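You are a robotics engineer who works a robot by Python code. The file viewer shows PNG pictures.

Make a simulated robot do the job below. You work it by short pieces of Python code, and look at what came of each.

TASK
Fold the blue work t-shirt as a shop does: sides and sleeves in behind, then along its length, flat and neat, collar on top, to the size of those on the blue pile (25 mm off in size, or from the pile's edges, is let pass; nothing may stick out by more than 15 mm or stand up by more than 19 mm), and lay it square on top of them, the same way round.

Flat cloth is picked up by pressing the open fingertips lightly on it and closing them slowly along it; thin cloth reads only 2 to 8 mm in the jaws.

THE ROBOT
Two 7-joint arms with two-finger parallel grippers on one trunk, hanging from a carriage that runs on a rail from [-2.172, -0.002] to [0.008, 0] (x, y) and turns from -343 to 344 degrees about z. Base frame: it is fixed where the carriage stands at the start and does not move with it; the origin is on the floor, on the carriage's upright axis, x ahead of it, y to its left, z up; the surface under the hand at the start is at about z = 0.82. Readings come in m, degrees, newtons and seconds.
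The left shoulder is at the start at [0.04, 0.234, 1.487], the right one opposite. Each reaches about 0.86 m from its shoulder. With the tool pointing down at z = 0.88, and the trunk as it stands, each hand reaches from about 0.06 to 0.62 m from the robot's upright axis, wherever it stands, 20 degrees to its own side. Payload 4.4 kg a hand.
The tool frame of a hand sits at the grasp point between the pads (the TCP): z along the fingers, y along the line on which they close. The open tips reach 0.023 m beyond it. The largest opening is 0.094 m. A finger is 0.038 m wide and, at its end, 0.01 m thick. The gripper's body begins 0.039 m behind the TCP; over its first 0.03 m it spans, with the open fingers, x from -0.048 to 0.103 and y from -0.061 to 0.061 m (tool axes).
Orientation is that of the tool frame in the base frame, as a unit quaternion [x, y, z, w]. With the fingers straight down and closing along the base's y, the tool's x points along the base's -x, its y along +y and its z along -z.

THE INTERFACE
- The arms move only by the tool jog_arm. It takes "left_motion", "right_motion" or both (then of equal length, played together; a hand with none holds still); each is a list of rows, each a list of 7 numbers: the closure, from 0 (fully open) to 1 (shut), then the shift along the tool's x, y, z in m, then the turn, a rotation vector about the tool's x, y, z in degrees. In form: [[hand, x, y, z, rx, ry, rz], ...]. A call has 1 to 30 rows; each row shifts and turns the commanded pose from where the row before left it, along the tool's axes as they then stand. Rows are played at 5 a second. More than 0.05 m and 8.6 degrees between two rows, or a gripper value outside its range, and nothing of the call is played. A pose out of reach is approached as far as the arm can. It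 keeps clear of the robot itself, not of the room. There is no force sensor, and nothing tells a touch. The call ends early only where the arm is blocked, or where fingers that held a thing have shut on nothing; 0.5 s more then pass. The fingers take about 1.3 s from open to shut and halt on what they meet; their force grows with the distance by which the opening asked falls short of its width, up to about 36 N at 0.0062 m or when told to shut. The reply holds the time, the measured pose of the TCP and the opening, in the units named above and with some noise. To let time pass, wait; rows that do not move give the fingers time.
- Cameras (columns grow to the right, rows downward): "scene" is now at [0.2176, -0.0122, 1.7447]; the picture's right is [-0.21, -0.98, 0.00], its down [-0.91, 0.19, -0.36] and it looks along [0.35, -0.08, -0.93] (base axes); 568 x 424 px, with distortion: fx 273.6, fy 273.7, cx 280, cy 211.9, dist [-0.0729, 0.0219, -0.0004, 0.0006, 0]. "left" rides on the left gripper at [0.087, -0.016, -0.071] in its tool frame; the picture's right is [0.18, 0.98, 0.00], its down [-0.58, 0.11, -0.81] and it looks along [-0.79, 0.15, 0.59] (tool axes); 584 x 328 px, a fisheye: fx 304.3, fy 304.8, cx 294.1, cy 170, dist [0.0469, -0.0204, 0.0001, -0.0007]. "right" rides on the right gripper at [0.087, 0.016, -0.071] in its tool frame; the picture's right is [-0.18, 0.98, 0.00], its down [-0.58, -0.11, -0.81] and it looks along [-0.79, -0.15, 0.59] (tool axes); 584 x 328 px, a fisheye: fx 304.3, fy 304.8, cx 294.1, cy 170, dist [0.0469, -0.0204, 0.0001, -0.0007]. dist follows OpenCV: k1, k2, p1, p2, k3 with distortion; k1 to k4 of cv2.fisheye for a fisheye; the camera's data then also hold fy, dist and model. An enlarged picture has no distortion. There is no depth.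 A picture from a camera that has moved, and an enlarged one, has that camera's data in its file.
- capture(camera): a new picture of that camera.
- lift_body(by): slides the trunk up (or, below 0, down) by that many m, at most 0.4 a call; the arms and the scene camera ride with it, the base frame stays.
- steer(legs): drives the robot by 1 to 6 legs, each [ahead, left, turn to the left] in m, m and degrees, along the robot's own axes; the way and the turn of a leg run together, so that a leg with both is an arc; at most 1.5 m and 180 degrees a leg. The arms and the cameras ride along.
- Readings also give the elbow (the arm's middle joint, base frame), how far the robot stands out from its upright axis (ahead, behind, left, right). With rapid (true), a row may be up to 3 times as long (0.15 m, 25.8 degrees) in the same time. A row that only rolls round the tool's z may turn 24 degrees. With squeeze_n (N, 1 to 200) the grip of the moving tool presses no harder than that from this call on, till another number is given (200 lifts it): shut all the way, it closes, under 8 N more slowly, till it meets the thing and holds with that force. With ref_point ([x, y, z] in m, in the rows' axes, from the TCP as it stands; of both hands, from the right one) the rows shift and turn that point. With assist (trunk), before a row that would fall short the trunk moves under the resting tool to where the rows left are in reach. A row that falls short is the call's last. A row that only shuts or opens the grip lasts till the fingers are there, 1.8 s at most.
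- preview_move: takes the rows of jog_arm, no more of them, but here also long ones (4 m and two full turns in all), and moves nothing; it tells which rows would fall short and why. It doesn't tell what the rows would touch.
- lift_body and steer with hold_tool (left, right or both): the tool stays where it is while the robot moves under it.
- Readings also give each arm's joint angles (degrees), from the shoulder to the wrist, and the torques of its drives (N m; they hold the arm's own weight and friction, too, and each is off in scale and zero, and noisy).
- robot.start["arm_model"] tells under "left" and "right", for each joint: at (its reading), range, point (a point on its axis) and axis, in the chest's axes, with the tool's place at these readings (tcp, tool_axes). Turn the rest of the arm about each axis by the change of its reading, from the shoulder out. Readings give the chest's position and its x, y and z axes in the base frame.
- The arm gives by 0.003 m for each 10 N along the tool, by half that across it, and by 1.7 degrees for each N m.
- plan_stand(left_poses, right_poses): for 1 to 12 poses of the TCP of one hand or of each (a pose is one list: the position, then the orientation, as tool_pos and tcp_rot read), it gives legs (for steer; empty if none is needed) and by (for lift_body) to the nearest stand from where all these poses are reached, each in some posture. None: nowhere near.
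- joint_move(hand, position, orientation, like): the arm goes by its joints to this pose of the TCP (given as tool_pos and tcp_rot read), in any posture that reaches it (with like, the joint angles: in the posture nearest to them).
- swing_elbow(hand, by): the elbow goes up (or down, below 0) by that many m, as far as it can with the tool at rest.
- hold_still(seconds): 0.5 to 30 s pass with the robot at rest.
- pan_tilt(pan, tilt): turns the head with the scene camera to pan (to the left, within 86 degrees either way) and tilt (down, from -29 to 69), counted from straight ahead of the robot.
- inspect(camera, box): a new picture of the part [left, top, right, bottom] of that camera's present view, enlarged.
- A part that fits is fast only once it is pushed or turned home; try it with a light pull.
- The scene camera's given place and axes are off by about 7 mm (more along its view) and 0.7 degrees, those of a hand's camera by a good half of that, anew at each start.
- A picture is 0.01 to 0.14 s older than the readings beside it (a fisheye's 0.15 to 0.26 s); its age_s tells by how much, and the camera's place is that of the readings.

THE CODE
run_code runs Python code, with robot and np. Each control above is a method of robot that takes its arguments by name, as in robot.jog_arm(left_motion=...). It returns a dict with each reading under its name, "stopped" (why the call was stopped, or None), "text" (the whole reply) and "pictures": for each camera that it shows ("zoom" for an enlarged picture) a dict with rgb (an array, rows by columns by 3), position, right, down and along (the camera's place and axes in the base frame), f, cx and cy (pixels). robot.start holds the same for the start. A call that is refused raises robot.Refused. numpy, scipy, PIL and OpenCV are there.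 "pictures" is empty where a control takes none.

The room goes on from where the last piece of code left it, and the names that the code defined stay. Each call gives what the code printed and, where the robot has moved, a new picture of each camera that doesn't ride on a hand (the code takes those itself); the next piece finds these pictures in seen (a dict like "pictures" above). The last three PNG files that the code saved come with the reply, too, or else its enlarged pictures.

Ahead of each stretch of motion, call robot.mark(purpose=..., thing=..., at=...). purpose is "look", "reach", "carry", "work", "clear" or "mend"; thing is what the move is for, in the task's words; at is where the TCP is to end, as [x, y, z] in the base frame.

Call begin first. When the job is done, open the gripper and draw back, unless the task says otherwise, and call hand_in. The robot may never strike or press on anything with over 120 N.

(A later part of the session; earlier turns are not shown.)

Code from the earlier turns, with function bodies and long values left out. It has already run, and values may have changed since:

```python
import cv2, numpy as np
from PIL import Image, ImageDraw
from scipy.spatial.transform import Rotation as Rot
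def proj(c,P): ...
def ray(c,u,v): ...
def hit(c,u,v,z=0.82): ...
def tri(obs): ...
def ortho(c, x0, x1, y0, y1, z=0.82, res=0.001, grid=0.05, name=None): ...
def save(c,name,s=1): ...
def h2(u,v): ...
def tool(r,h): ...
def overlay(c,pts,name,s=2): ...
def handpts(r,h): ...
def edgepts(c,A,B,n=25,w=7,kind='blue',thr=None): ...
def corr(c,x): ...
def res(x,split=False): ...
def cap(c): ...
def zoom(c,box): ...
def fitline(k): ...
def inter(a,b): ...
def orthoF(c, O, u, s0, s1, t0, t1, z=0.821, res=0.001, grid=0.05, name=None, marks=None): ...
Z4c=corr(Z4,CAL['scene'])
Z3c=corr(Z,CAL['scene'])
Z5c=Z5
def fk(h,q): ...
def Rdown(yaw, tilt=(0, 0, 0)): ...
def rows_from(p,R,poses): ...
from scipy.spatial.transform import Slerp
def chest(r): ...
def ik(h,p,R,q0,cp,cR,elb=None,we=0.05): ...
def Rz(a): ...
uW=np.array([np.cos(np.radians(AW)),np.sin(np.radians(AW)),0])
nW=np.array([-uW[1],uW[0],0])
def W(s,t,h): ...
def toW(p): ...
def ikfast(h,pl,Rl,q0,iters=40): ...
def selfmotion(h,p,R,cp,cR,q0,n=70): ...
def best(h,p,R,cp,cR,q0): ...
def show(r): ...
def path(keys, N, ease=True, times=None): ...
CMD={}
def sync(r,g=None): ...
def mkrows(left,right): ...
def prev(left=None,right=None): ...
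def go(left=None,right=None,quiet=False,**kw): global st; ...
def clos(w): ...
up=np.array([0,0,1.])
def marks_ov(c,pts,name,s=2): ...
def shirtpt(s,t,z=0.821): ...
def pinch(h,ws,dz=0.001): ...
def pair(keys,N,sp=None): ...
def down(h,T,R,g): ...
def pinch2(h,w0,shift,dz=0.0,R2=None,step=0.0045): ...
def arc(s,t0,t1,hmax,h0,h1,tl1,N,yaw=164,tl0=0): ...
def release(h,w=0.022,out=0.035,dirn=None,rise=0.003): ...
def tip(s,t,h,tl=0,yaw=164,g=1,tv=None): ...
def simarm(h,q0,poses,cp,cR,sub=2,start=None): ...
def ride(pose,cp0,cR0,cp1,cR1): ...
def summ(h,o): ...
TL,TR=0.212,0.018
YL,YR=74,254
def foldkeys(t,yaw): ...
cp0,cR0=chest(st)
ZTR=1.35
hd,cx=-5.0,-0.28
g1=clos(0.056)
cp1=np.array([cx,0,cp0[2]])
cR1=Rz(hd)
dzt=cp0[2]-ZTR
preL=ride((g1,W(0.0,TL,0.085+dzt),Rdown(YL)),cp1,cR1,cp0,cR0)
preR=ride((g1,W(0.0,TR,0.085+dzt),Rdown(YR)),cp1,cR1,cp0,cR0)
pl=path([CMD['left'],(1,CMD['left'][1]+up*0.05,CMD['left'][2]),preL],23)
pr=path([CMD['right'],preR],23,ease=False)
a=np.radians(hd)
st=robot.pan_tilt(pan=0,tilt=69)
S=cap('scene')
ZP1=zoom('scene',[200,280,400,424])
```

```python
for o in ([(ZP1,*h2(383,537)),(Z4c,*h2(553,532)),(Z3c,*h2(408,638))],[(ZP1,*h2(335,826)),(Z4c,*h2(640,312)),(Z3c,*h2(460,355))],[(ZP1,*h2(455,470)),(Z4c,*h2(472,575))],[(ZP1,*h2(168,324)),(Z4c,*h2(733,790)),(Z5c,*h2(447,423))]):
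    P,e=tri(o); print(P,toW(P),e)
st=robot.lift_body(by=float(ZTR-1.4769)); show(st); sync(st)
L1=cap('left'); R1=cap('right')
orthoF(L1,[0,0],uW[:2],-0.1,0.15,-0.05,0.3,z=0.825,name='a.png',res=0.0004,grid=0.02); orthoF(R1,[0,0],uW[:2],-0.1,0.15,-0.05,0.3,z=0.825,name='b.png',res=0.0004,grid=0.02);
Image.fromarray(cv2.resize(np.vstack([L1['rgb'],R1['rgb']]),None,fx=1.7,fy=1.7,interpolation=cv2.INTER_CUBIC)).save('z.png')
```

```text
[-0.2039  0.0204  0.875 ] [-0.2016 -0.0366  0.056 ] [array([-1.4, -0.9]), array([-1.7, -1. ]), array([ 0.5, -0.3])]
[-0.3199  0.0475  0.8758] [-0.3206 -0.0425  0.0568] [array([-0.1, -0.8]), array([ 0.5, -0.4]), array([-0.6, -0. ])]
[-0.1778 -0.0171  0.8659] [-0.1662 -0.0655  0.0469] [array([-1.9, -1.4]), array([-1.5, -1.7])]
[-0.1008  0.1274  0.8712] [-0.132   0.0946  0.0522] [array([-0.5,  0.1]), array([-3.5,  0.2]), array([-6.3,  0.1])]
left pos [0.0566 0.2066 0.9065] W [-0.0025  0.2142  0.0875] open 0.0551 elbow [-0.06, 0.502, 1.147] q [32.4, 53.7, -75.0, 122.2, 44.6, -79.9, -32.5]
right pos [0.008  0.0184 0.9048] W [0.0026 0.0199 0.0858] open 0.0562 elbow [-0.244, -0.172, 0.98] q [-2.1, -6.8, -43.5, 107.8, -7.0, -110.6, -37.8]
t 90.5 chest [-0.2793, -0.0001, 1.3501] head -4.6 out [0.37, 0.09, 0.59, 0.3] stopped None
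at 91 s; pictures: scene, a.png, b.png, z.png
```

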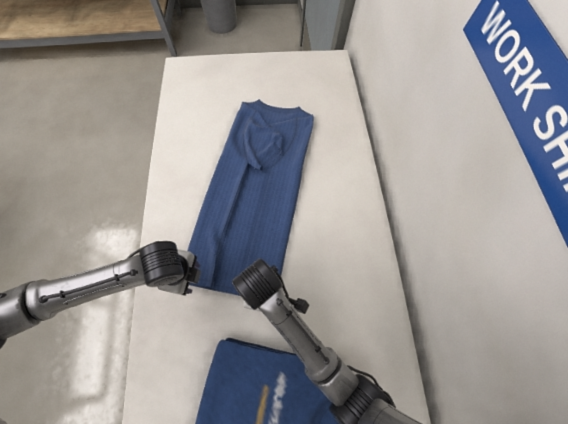

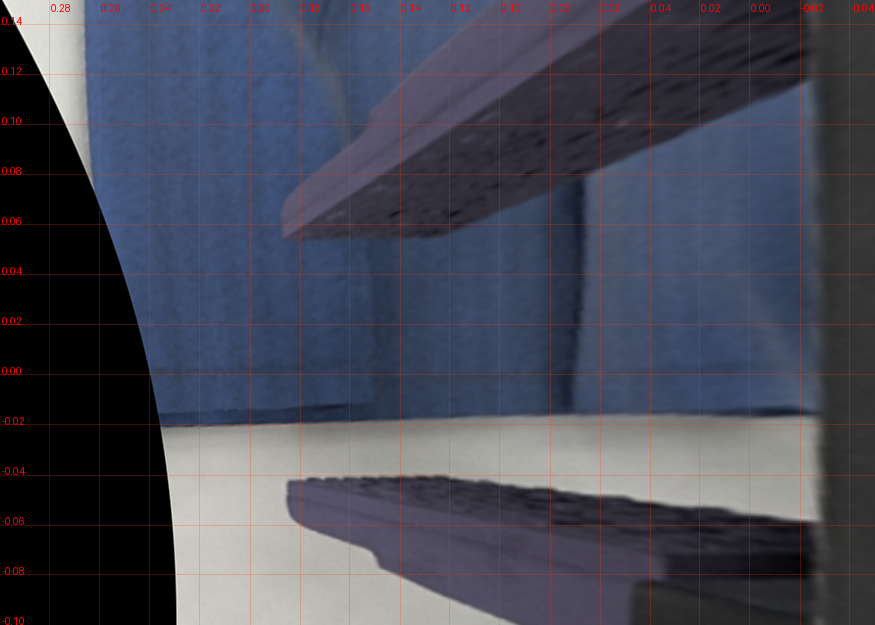

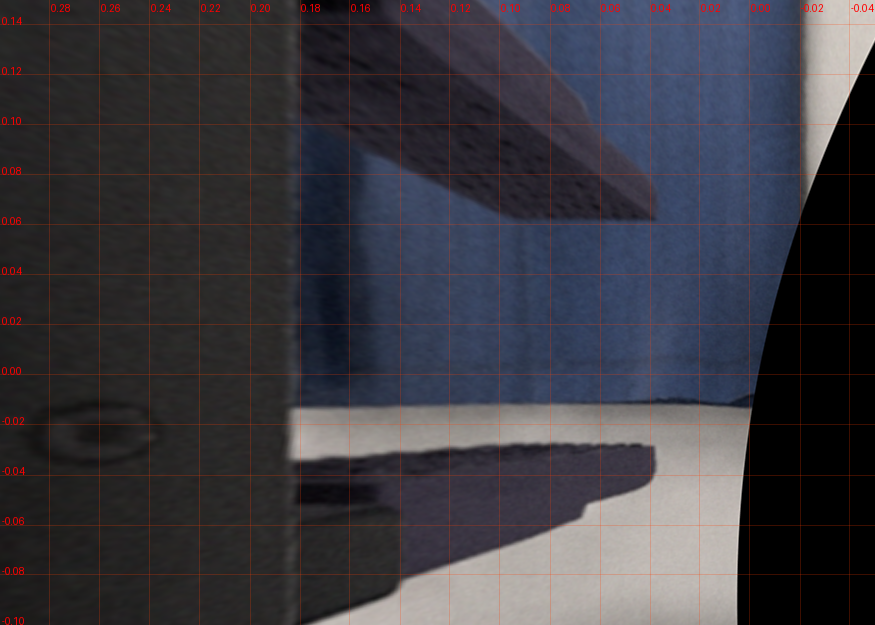

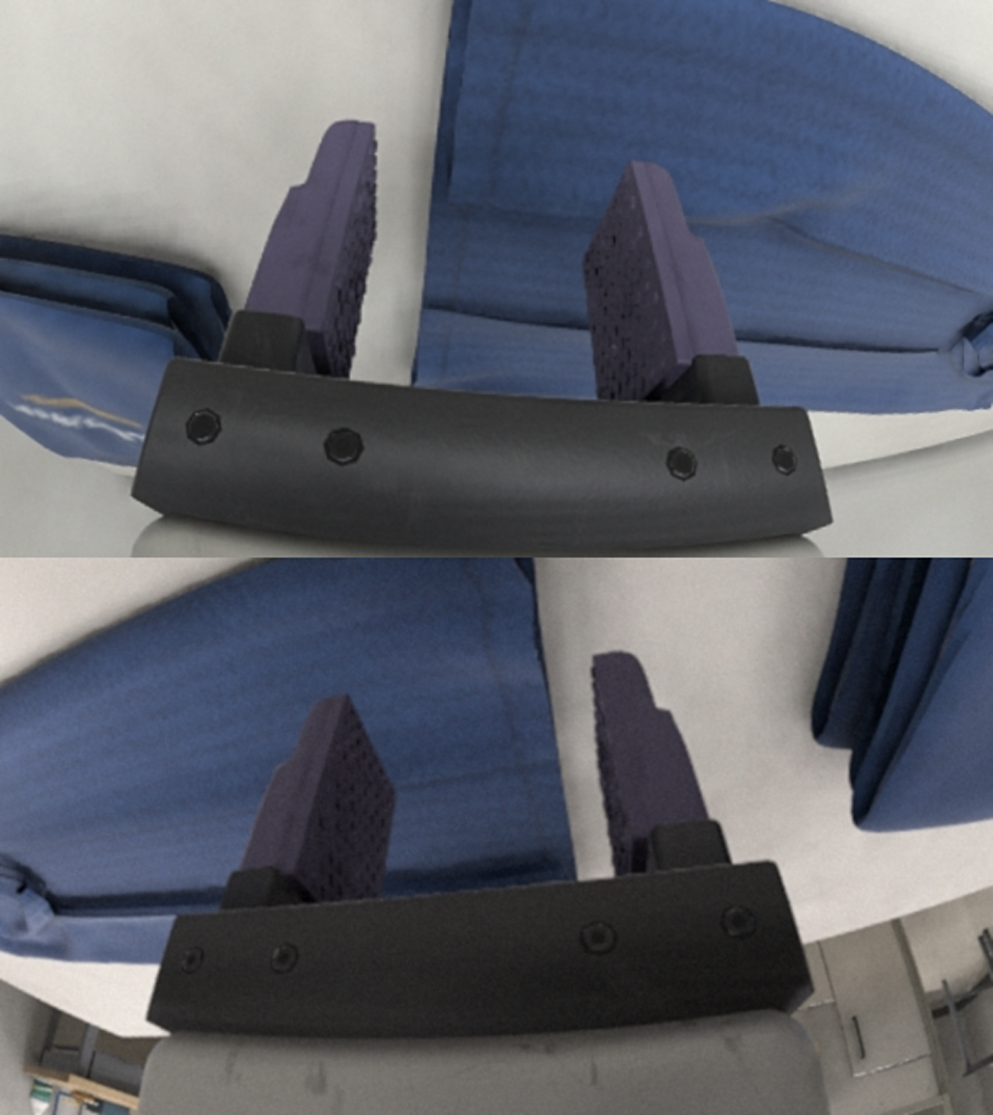

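```python
def tp(s,t,h,yaw,ts=0,g=1):
    # fingertip at (s,t,h); ts: fingers point toward +s by that many degrees
    R=Rdown(yaw,nW*-ts); return (g,W(s,t,h)-R[:,2]*0.023,R)
TL,TR=0.211,0.018
aL=tp(0.004,TL,0.0012,YL,4,g1); aR=tp(0.009,TR,0.0015,YR,4,g1)
dl=down('left',aL[1],aL[2],g1); dr=down('right',aR[1],aR[2],g1)
prev(dl,dr)
robot.mark(purpose='reach',thing='blue work t-shirt, hem corners',at=list(map(float,aR[1])))
go(dl,dr); print(st['left_joint torques'],st['right_joint torques'])
L1=cap('left'); R1=cap('right')
Image.fromarray(cv2.resize(np.vstack([L1['rgb'],R1['rgb']]),None,fx=1.7,fy=1.7,interpolation=cv2.INTER_CUBIC)).save('z.png')
```

```text
left_motion 5 max step 0.016 rot 3.9
right_motion 5 max step 0.015 rot 3.8
every row is in reach
left err mm [ 0.  -0.1  2.4] deg 0.1
right err mm [-0.2  0.   2. ] deg 0.4
left pos [0.0605 0.2021 0.8455] W [0.0025 0.2109 0.0265] open 0.0551 elbow [-0.069, 0.487, 1.122] q [28.3, 50.2, -77.1, 113.6, 36.3, -71.3, -34.0]
right pos [0.0119 0.0153 0.8454] W [0.0072 0.018  0.0264] open 0.0562 elbow [-0.251, -0.188, 0.978] q [-3.0, -4.3, -44.3, 99.8, -8.5, -98.3, -35.6]
t 91.9 chest [-0.2793, 0.0, 1.3504] head -4.6 out [0.37, 0.09, 0.58, 0.3] stopped None
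[7.64, 7.5, 4.15, 3.66, 0.1, 0.14, -0.04] [4.69, -7.42, -0.64, 5.94, -0.14, 0.38, -0.18]
at 92 s; pictures: scene, z.png
```

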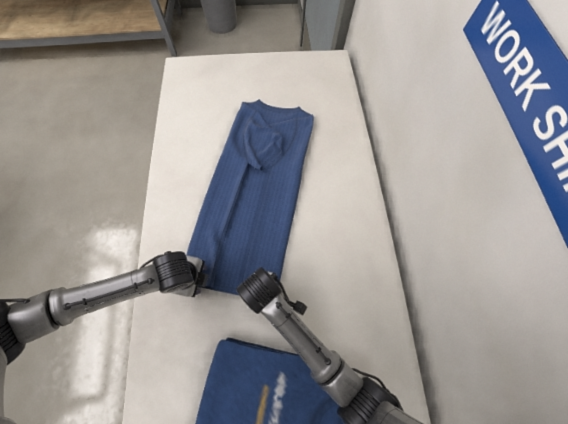

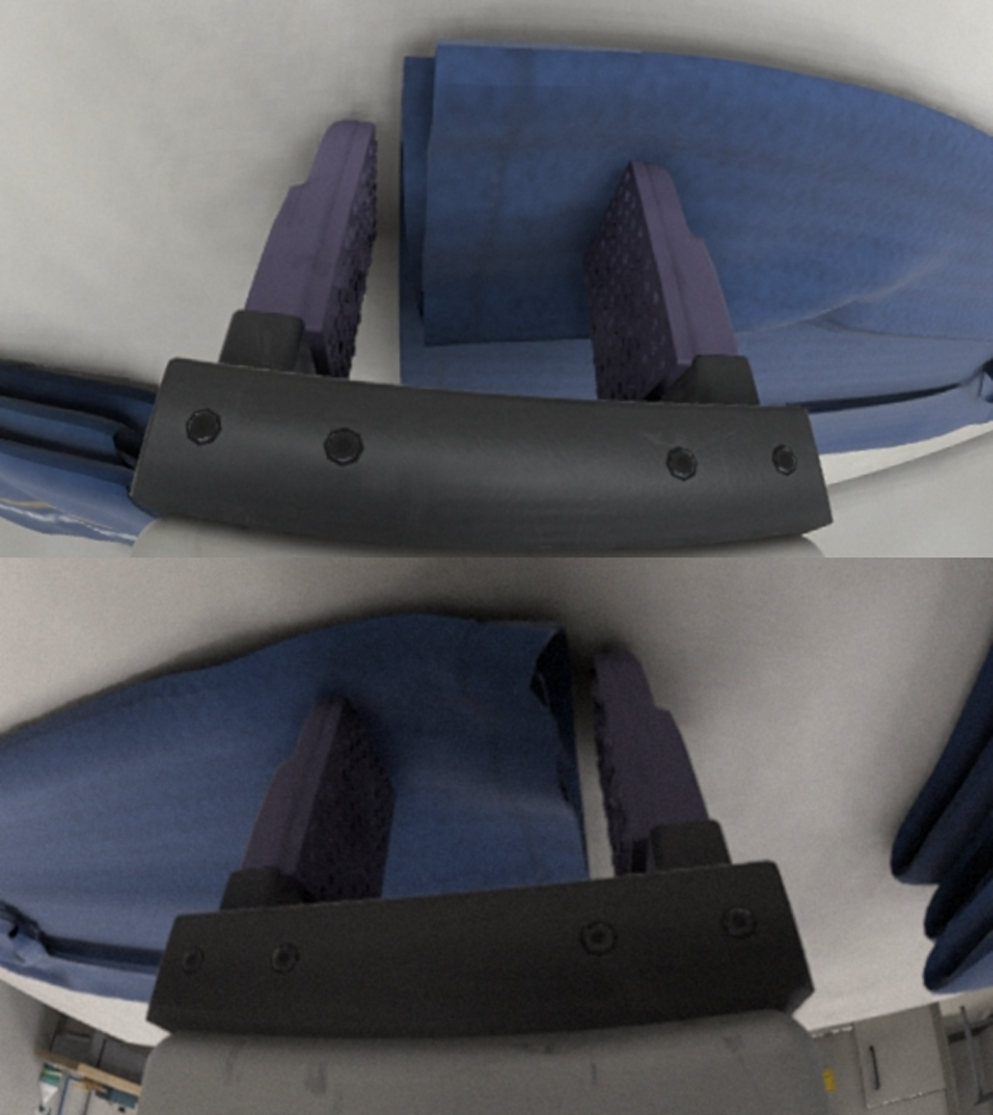

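```python
robot.mark(purpose='work',thing='blue work t-shirt: pinch the hem',at=list(map(float,aR[1]+uW*0.02)))
def pinch2(h,w0,shift,dz=0.0,R2=None,step=0.0045,wend=0.0165):
    g,p,R=CMD[h]; ws=list(np.arange(w0-step,wend,-step))+[0.0]
    n=len(ws); out=[]
    sl=Slerp([0,1],Rot.from_matrix([R,R if R2 is None else R2]))
    for i,w in enumerate(ws):
        a=(i+1)/n; out.append((clos(w),p+shift*a+up*dz*a,sl(a).as_matrix()))
    return out+[out[-1]]
go(pinch2('left',0.056,uW*0.018,0.001,Rdown(YL,nW*-7)),pinch2('right',0.056,uW*0.018,0.001,Rdown(YR,nW*-7)))
save(zoom('left',[200,0,400,150]),'a.png',2); save(zoom('right',[170,0,380,160]),'b.png',2); save(zoom('scene',[170,200,320,320]),'z.png',2)
```

```text
left err mm [ 0.2 -0.9  2.1] deg 0.5
right err mm [-0.1  0.9  1.8] deg 0.3
left pos [0.078  0.1963 0.8462] W [0.0209 0.2102 0.0272] open 0.007 elbow [-0.065, 0.483, 1.12] q [28.7, 49.4, -76.4, 112.5, 34.2, -69.6, -34.0]
right pos [0.0293 0.0112 0.8462] W [0.0251 0.0188 0.0272] open 0.0067 elbow [-0.241, -0.192, 0.977] q [-1.4, -3.8, -44.5, 99.0, -9.4, -96.4, -35.7]
t 94.3 chest [-0.2792, 0.0, 1.35] head -4.6 out [0.39, 0.09, 0.57, 0.3] stopped None
at 94 s; pictures: scene, a.png, b.png, z.png
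```

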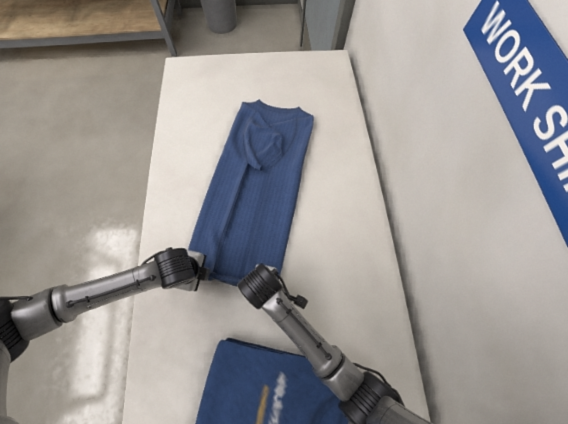

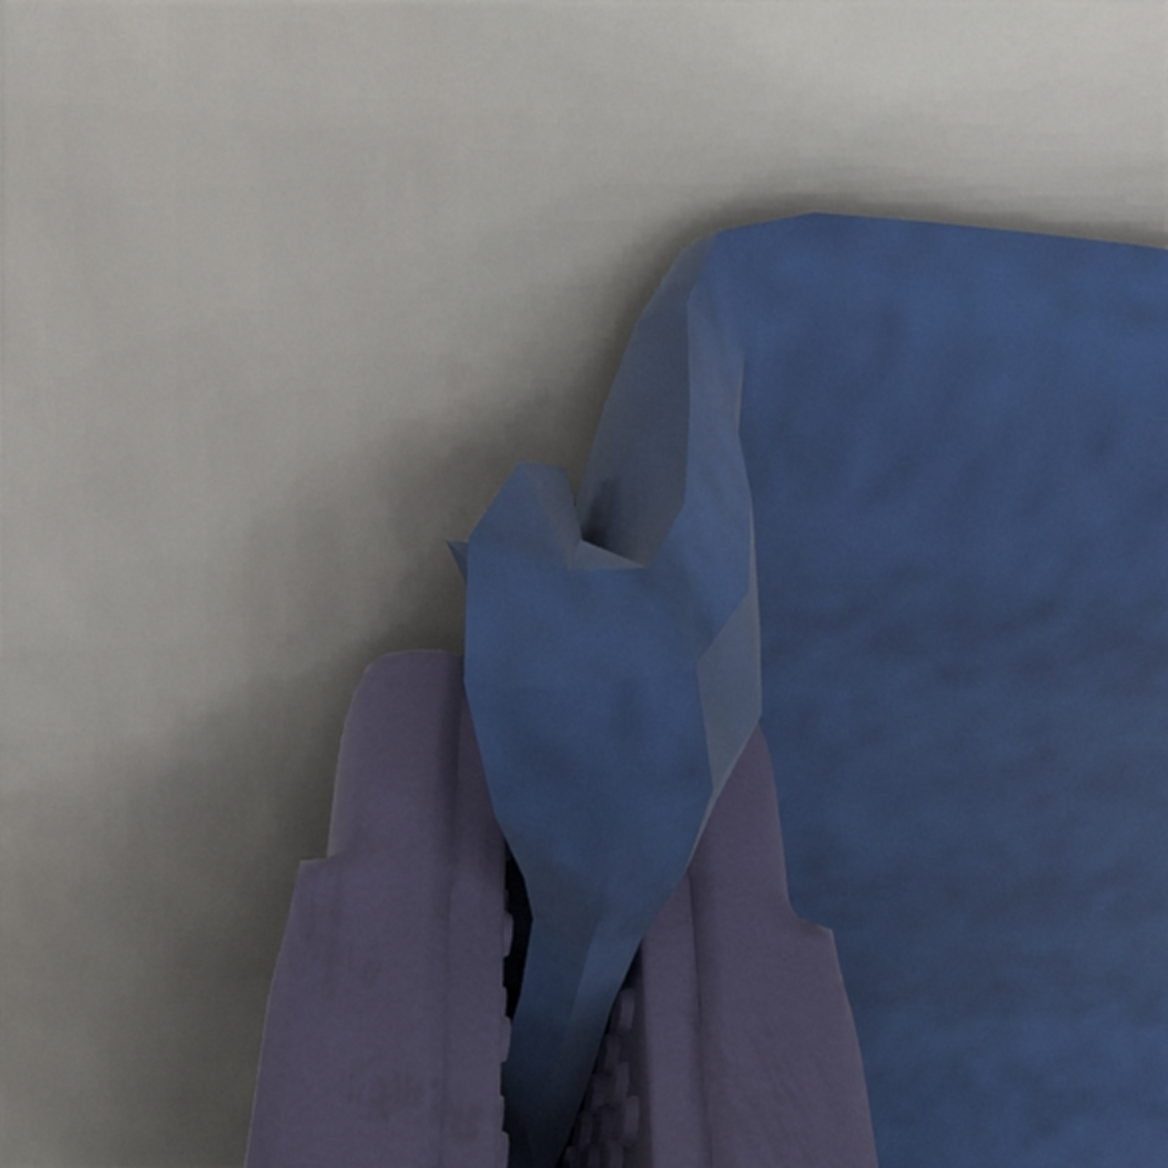

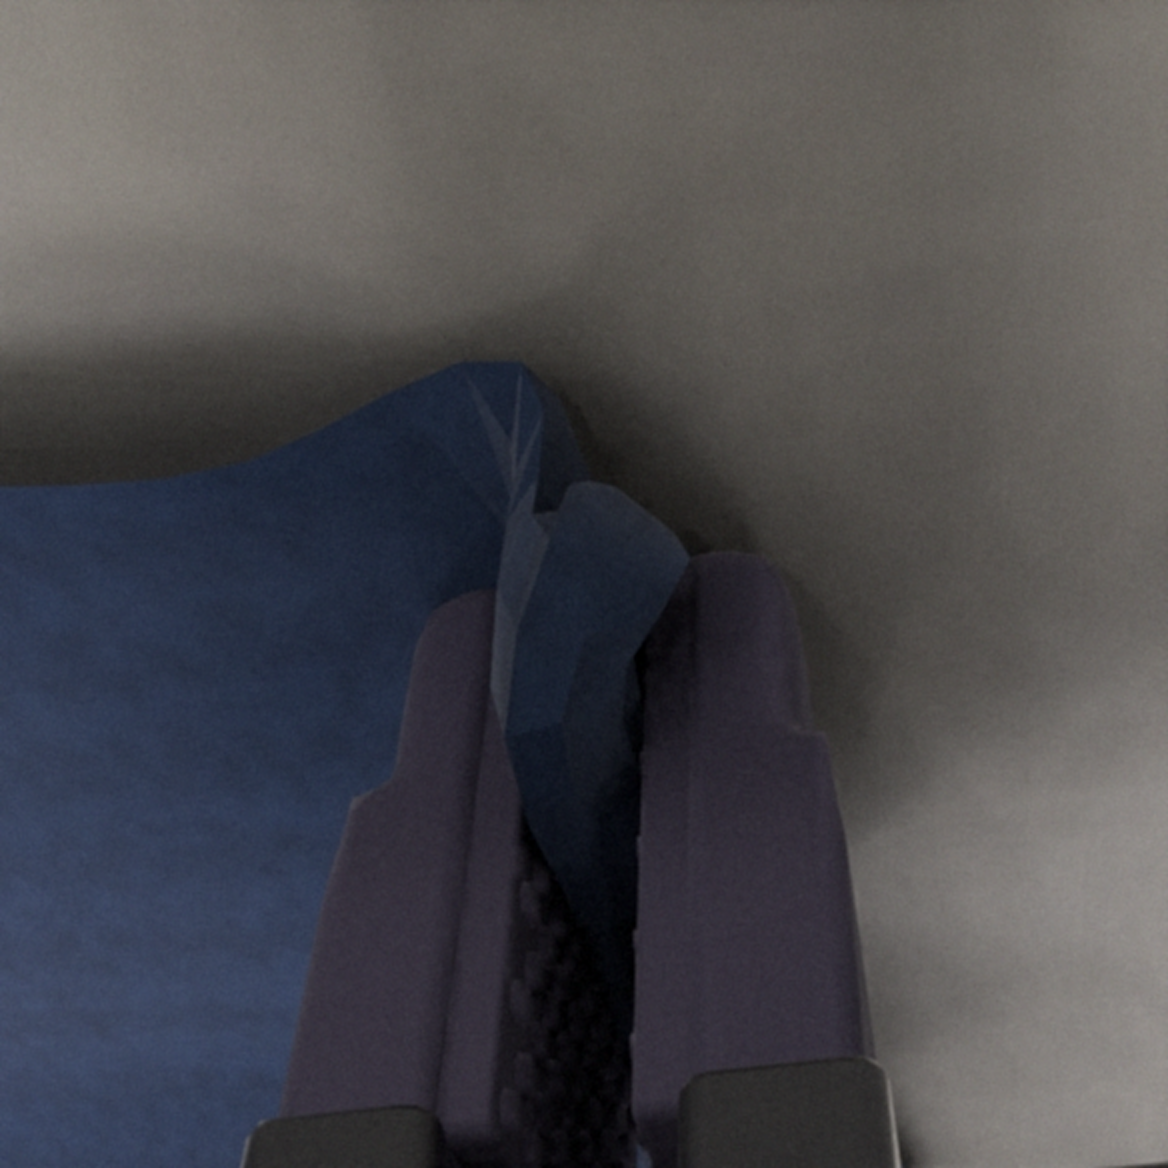

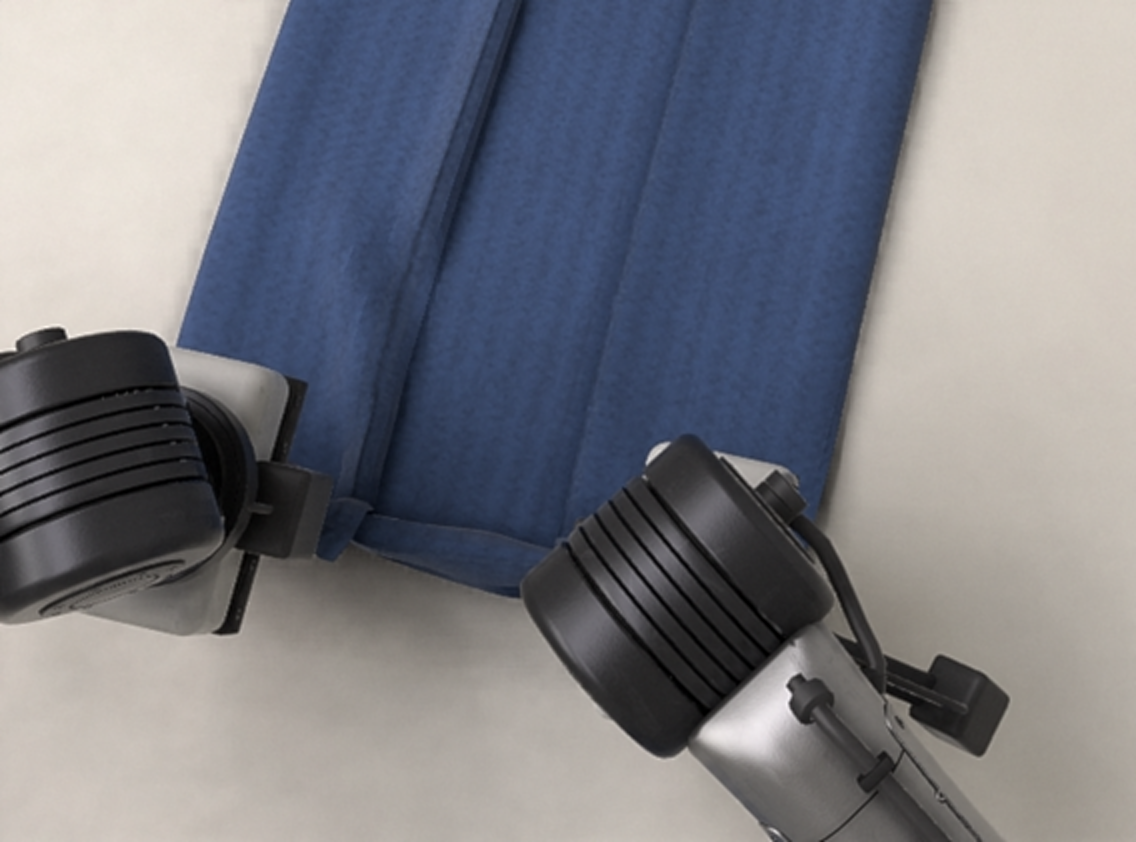

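```python
def foldpath(keys,N,dtl=0,dtr=0):
    L=path([CMD['left']]+[tp(s-0.003,TL+dtl,h,YL,ts) for s,h,ts in keys],N)
    Rr=path([CMD['right']]+[tp(s+0.001,TR+dtr,h,YR,ts) for s,h,ts in keys],N)
    return L,Rr
pl,pr=foldpath([(0.035,0.04,10),(0.09,0.095,16),(0.19,0.13,20),(0.29,0.135,20)],15,dtl=0.002,dtr=-0.001)
prev(pl,pr); cp,cR=chest(st)
for h,ps in(('left',pl),('right',pr)):
    o=simarm(h,st[h+'_joint angles'],ps,cp,cR); print(summ(h,o))
    back=[(1,ps[-1][1]-np.array([d,0,0]),ps[-1][2]) for d in np.linspace(0,0.285,8)]
    o2=simarm(h,o[-1][0],back,cp,cR); print('  drive',summ(h,o2))
    t,yaw=(TL,YL) if h=='left' else (TR,YR)
    o3=simarm(h,o2[-1][0],path([ps[-1],tp(0.42,t,0.115,yaw,12),tp(0.53,t,0.07,yaw,2),tp(0.595,t,0.025,yaw,-5),tp(0.64,t,0.02,yaw,15)],12),np.array([0.006,0,cp[2]]),cR); print('  end',summ(h,o3))
```

```text
left_motion 15 max step 0.028 rot 2.1
right_motion 15 max step 0.029 rot 2.1
every row is in reach
left err 0.000 elbow ymin 0.389 zmin 1.12 margins [ 95  56  71  24 118  39 122] end q [ 52  33 -68  88  46 -72 -50]
  drive left err 0.000 elbow ymin 0.389 zmin 1.12 margins [ 98  56  71   7 118  26 122] end q [ 32  47 -76 137  23 -89 -19]
  end left err 0.000 elbow ymin 0.193 zmin 1.12 margins [ 99  26  71   9 106  26 102] end q [ 54   5 -72  39  49 -58 -65]
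right err 0.000 elbow ymin -0.198 zmin 0.98 margins [ 65  17 102  36 151   9 124] end q [ 29  -6 -31  84  -3 -97 -48]
  drive right err 0.000 elbow ymin -0.247 zmin 0.97 margins [ 61  17  99  13 145   3 124] end q [  -5    5  -48  131  -19 -112  -39]
  end right err 0.000 elbow ymin -0.246 zmin 0.97 margins [ 62  20 100  14 147   3 112] end q [ 34  -2 -25  57   4 -76 -56]
at 94 s; pictures: scene
```

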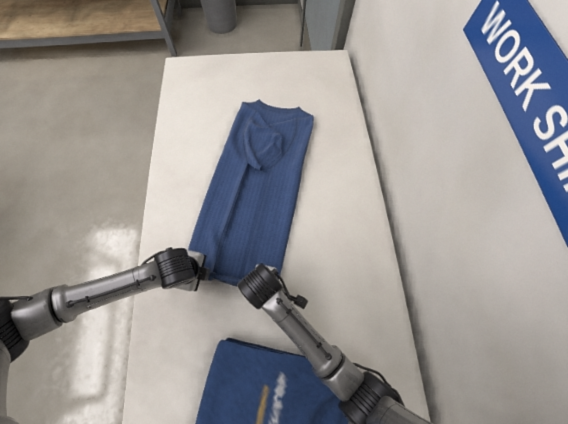

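```python
pl,pr=foldpath([(0.035,0.04,10),(0.09,0.095,16),(0.20,0.135,20),(0.33,0.14,20)],17,dtl=0.002,dtr=-0.001)
prev(pl,pr)
robot.mark(purpose='work',thing='blue work t-shirt: fold along its length',at=list(map(float,W(0.595,TR,0.045))))
go(pl,pr)
L1=cap('left'); R1=cap('right')
Image.fromarray(cv2.resize(np.vstack([L1['rgb'],R1['rgb']]),None,fx=1.7,fy=1.7,interpolation=cv2.INTER_CUBIC)).save('a.png')
save(zoom('scene',[170,90,340,280]),'z.png',2)
```

```text
left_motion 17 max step 0.027 rot 2.0
right_motion 17 max step 0.028 rot 2.0
every row is in reach
left err mm [-0.3 -0.1 -0.2] deg 0.3
right err mm [-0.7 -0.1 -0.4] deg 0.2
left pos [0.3652 0.1167 0.9804] W [0.3189 0.2128 0.1614] open 0.0067 elbow [0.077, 0.358, 1.161] q [54.5, 28.2, -66.6, 78.0, 48.1, -71.1, -55.6]
right pos [ 0.3146 -0.0728  0.9802] W [0.3225 0.0167 0.1612] open 0.0063 elbow [-0.023, -0.201, 1.059] q [34.3, -6.0, -30.2, 76.0, -0.9, -93.5, -48.6]
t 98.2 chest [-0.2795, -0.0001, 1.35] head -4.6 out [0.67, 0.09, 0.47, 0.3] stopped None
at 98 s; pictures: scene, a.png, z.png
```

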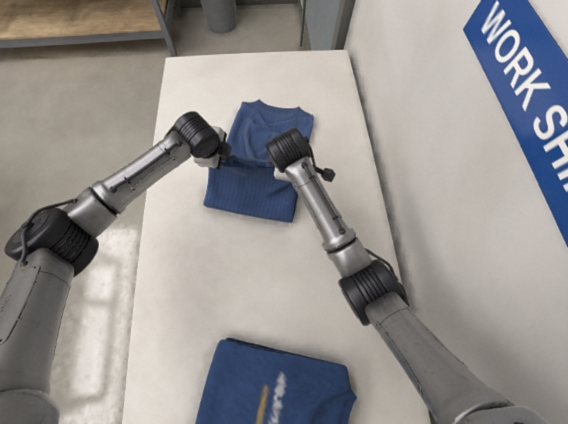

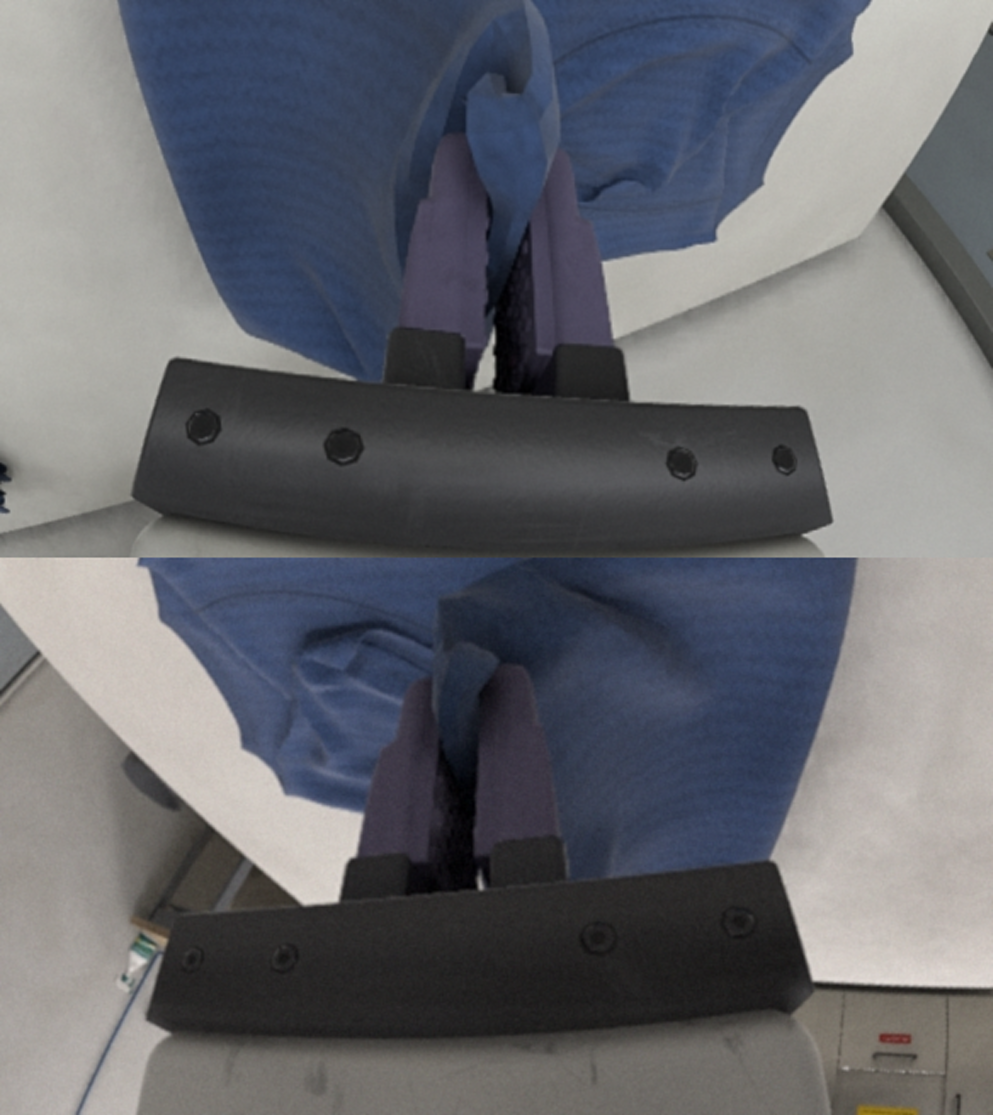

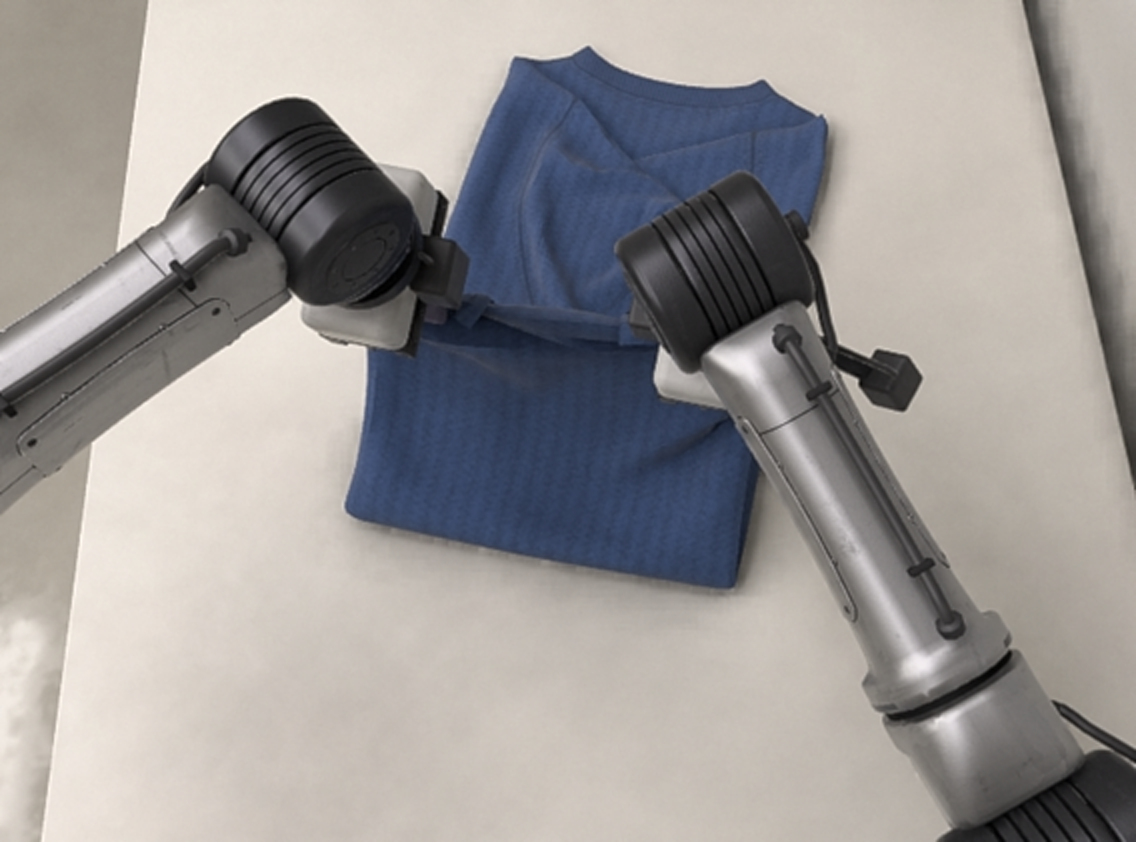

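```python
a=np.radians(-4.6); d=0.285
st=robot.steer(legs=[[float(d*np.cos(a)),float(-d*np.sin(a)),0]],hold_tool='both'); show(st); sync(st)
Zw=zoom('scene',[170,120,370,340]); orthoF(Zw,[0,0],uW[:2],0.1,0.72,-0.1,0.35,z=0.826,name='o.png',res=0.0007,grid=0.025);
```

```text
left pos [0.3653 0.1162 0.9798] W [0.3191 0.2124 0.1608] open 0.0067 elbow [0.258, 0.455, 1.12] q [35.7, 44.2, -73.9, 131.9, 27.8, -88.1, -22.5]
right pos [ 0.3146 -0.0736  0.9802] W [0.3227 0.016  0.1612] open 0.0063 elbow [0.045, -0.246, 0.975] q [-0.3, 4.4, -43.8, 127.7, -14.4, -112.1, -41.2]
t 104.7 chest [0.0039, -0.0002, 1.3497] head -4.6 out [0.39, 0.09, 0.55, 0.32] stopped None
at 105 s; pictures: scene, o.png
```

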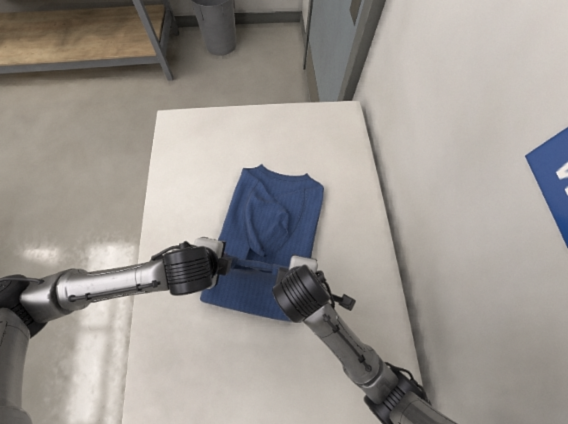

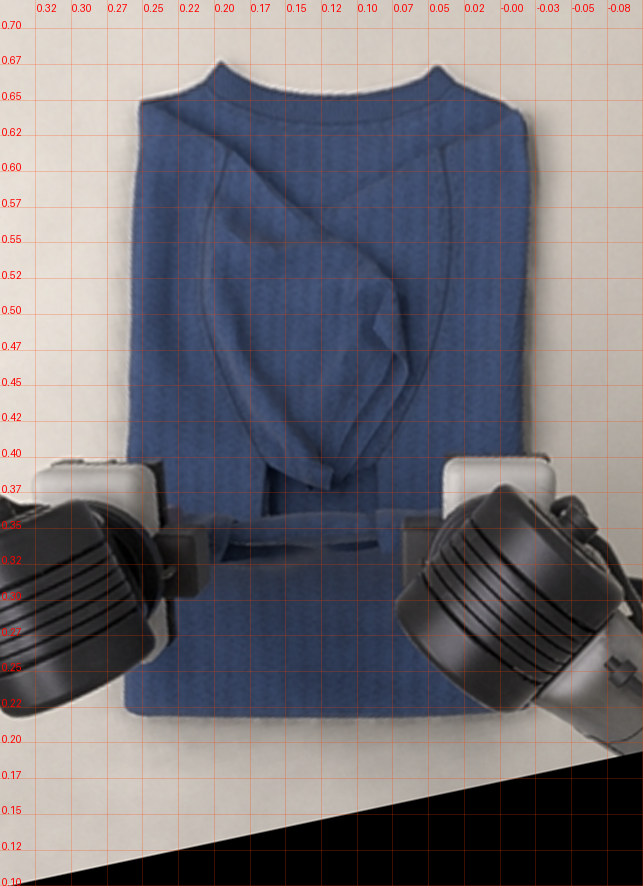

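```python
pl,pr=foldpath([(0.43,0.125,13),(0.53,0.08,2),(0.575,0.045,-5),(0.587,0.024,-7)],16,dtl=0.003,dtr=-0.001)
prev(pl,pr); cp,cR=chest(st)
for h,ps in(('left',pl),('right',pr)): print(summ(h,simarm(h,st[h+'_joint angles'],ps,cp,cR)))
```

```text
left_motion 16 max step 0.024 rot 2.7
right_motion 16 max step 0.024 rot 2.7
every row is in reach
left err 0.000 elbow ymin 0.188 zmin 1.12 margins [102  25  73  13 105  27 100] end q [ 56   2 -70  32  59 -77 -72]
right err 0.000 elbow ymin -0.246 zmin 0.97 margins [ 66  19 104  17 150   3 111] end q [ 37  -4 -20  52  13 -94 -61]
at 105 s; pictures: scene
```

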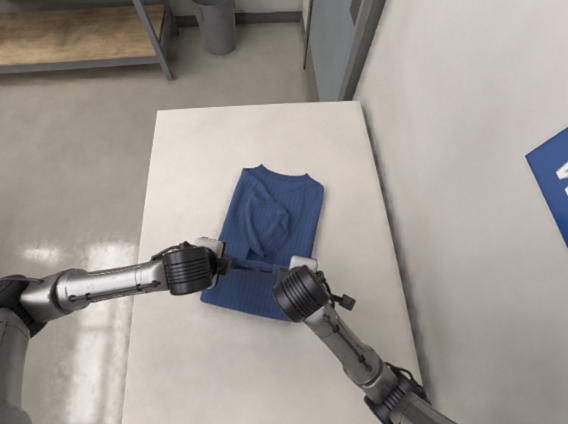

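```python
robot.mark(purpose='work',thing='blue work t-shirt: fold along its length',at=list(map(float,pr[-1][1])))
go(pl,pr)
Zw=zoom('scene',[200,140,360,290]); save(Zw,'z.png',2); orthoF(Zw,[0,0],uW[:2],0.25,0.72,-0.1,0.35,z=0.832,name='o.png',res=0.0006,grid=0.02);
L1=cap('left'); R1=cap('right')
Image.fromarray(cv2.resize(np.vstack([L1['rgb'],R1['rgb']]),None,fx=1.7,fy=1.7,interpolation=cv2.INTER_CUBIC)).save('a.png')
```

```text
left err mm [ 0.2 -0.1  0.1] deg 0.4
right err mm [-1.1  0.6 -0. ] deg 0.2
left pos [0.6233 0.0439 0.8659] W [0.5871 0.214  0.0469] open 0.0067 elbow [0.378, 0.185, 1.15] q [56.2, 1.5, -69.3, 31.4, 58.0, -77.6, -72.7]
right pos [ 0.5715 -0.1459  0.8658] W [0.5896 0.0173 0.0468] open 0.0063 elbow [0.274, -0.225, 1.069] q [37.0, -3.2, -21.5, 52.1, 13.7, -93.9, -59.8]
t 108.4 chest [0.0039, -0.0, 1.3497] head -4.6 out [0.69, 0.09, 0.3, 0.3] stopped None
at 108 s; pictures: scene, z.png, o.png, a.png
```

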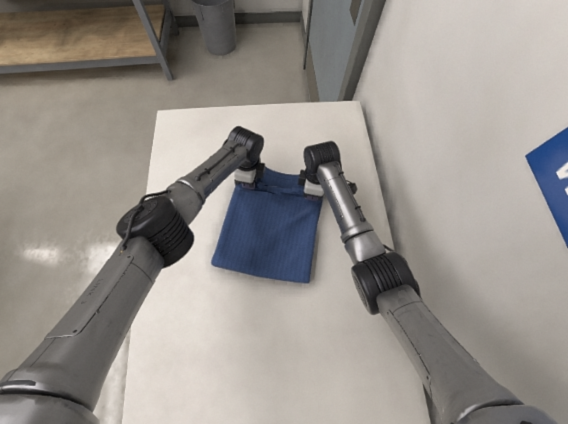

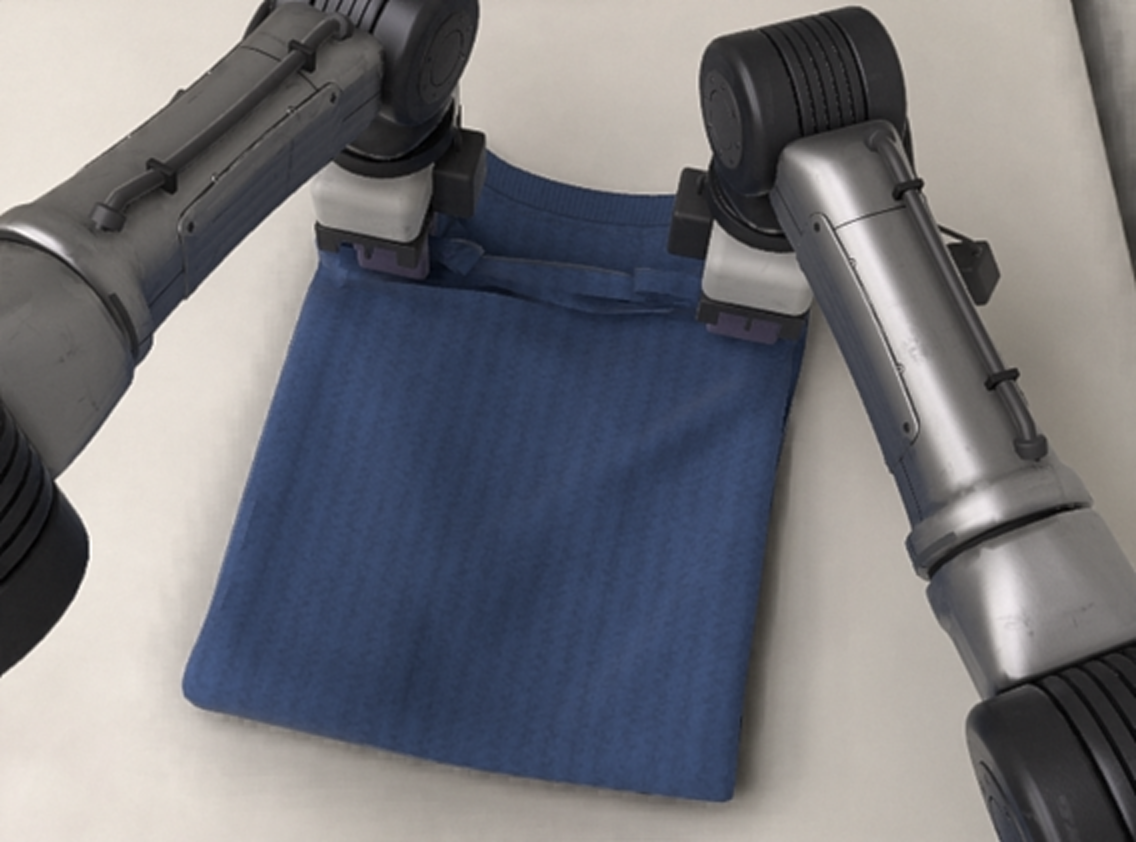

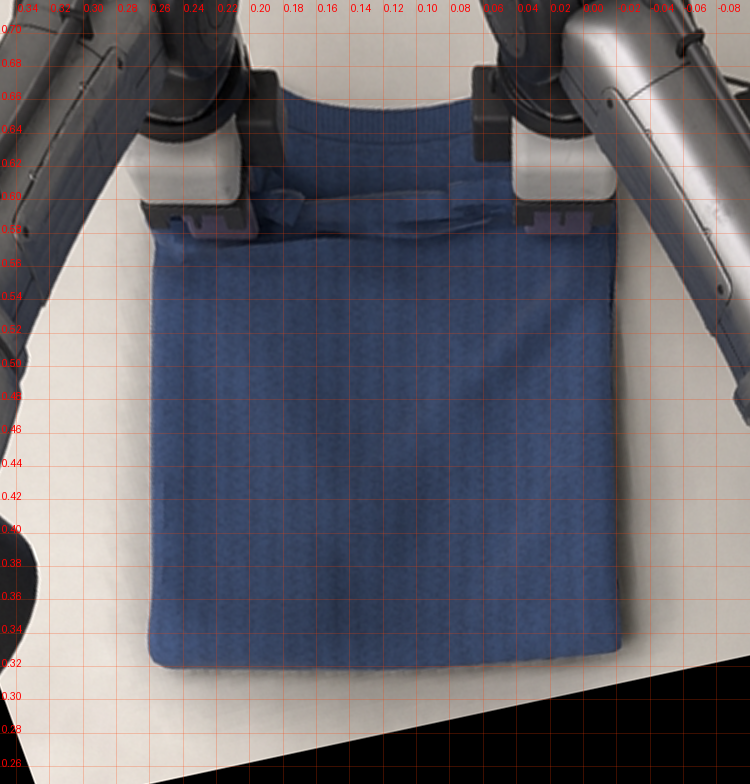

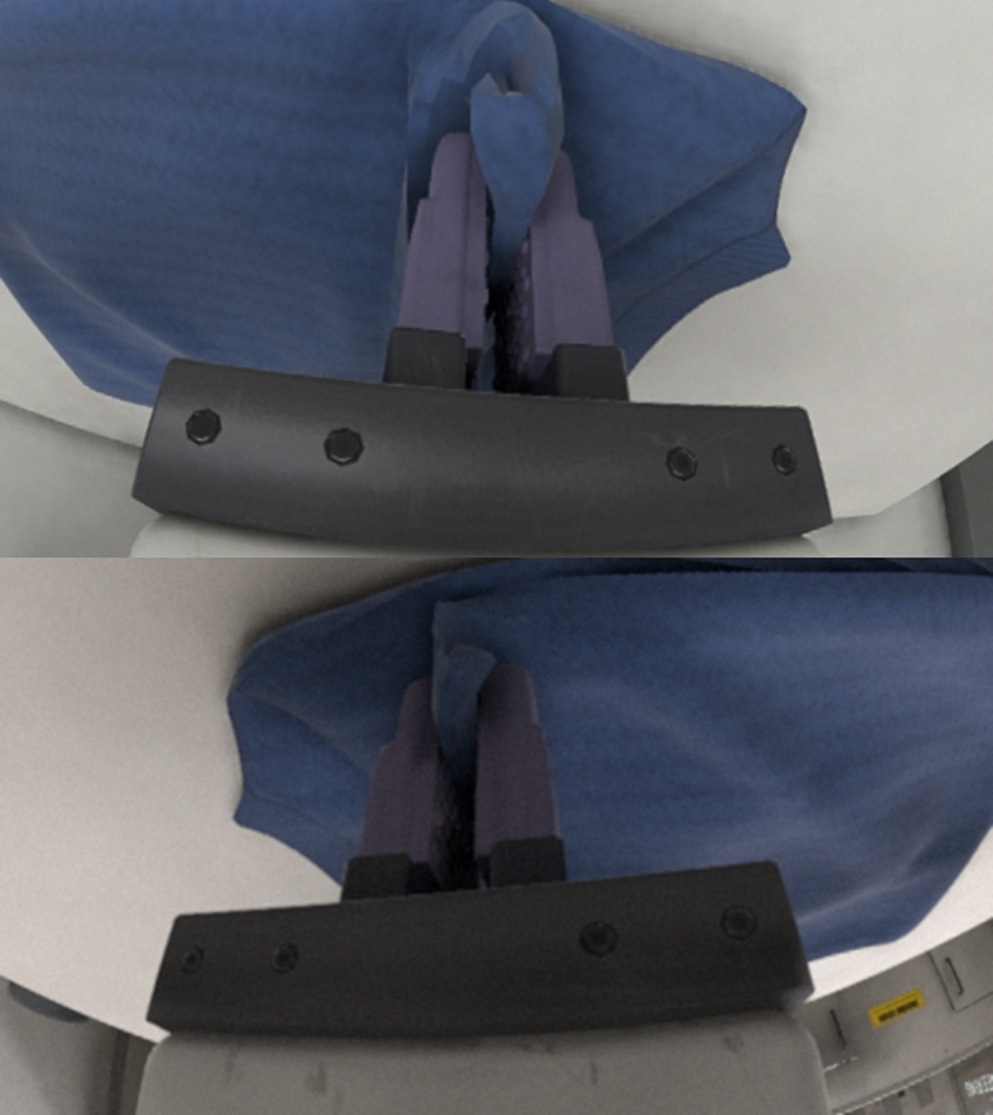

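```python
def f1(s,t,h,yaw,ts,w):
    R=Rdown(yaw,nW*-ts); z=R[:,2]; yv=np.cross(z,nW); yv*=np.sign(yv@uW)
    return (clos(w),W(s,t,h)+yv*w/2-z*0.023,R)
sl0,sr0=0.581,0.585
ks=[(0.0,0.024,-5,0.018),(0.0,0.024,-3,0.030),(0.0,0.024,0,0.042),(0.0,0.024,3,0.052),(0.0,0.024,5,0.056),(0.0,0.024,5,0.056)]
pl=[f1(sl0+d,0.214,h,YL,ts,w) for d,h,ts,w in ks]; pr=[f1(sr0+d,0.017,h,YR,ts,w) for d,h,ts,w in ks]
prev(pl,pr)
robot.mark(purpose='work',thing='blue work t-shirt: let the hem go and brush it flat',at=list(map(float,pr[-1][1])))
go(pl,pr)
Zw=zoom('scene',[225,150,335,215]); save(Zw,'z.png',2)
save(zoom('left',[180,0,480,220]),'a.png',2); save(zoom('right',[120,0,420,220]),'b.png',2)
```

```text
left_motion 6 max step 0.005 rot 3.0
right_motion 6 max step 0.005 rot 3.0
every row is in reach
left err mm [ 0.3 -0.3  0.3] deg 0.4
right err mm [-0.4  0.2 -0.4] deg 0.2
left pos [0.6427 0.0381 0.8687] W [0.6073 0.2138 0.0497] open 0.0562 elbow [0.374, 0.214, 1.14] q [54.5, 5.9, -69.7, 41.2, 53.0, -69.0, -66.9]
right pos [ 0.5915 -0.1518  0.868 ] W [0.6104 0.0171 0.049 ] open 0.0559 elbow [0.264, -0.232, 1.06] q [34.9, -1.8, -23.8, 57.0, 9.3, -86.0, -57.8]
t 109.9 chest [0.0041, -0.0001, 1.3497] head -4.6 out [0.68, 0.09, 0.32, 0.3] stopped None
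at 110 s; pictures: scene, z.png, a.png, b.png
```

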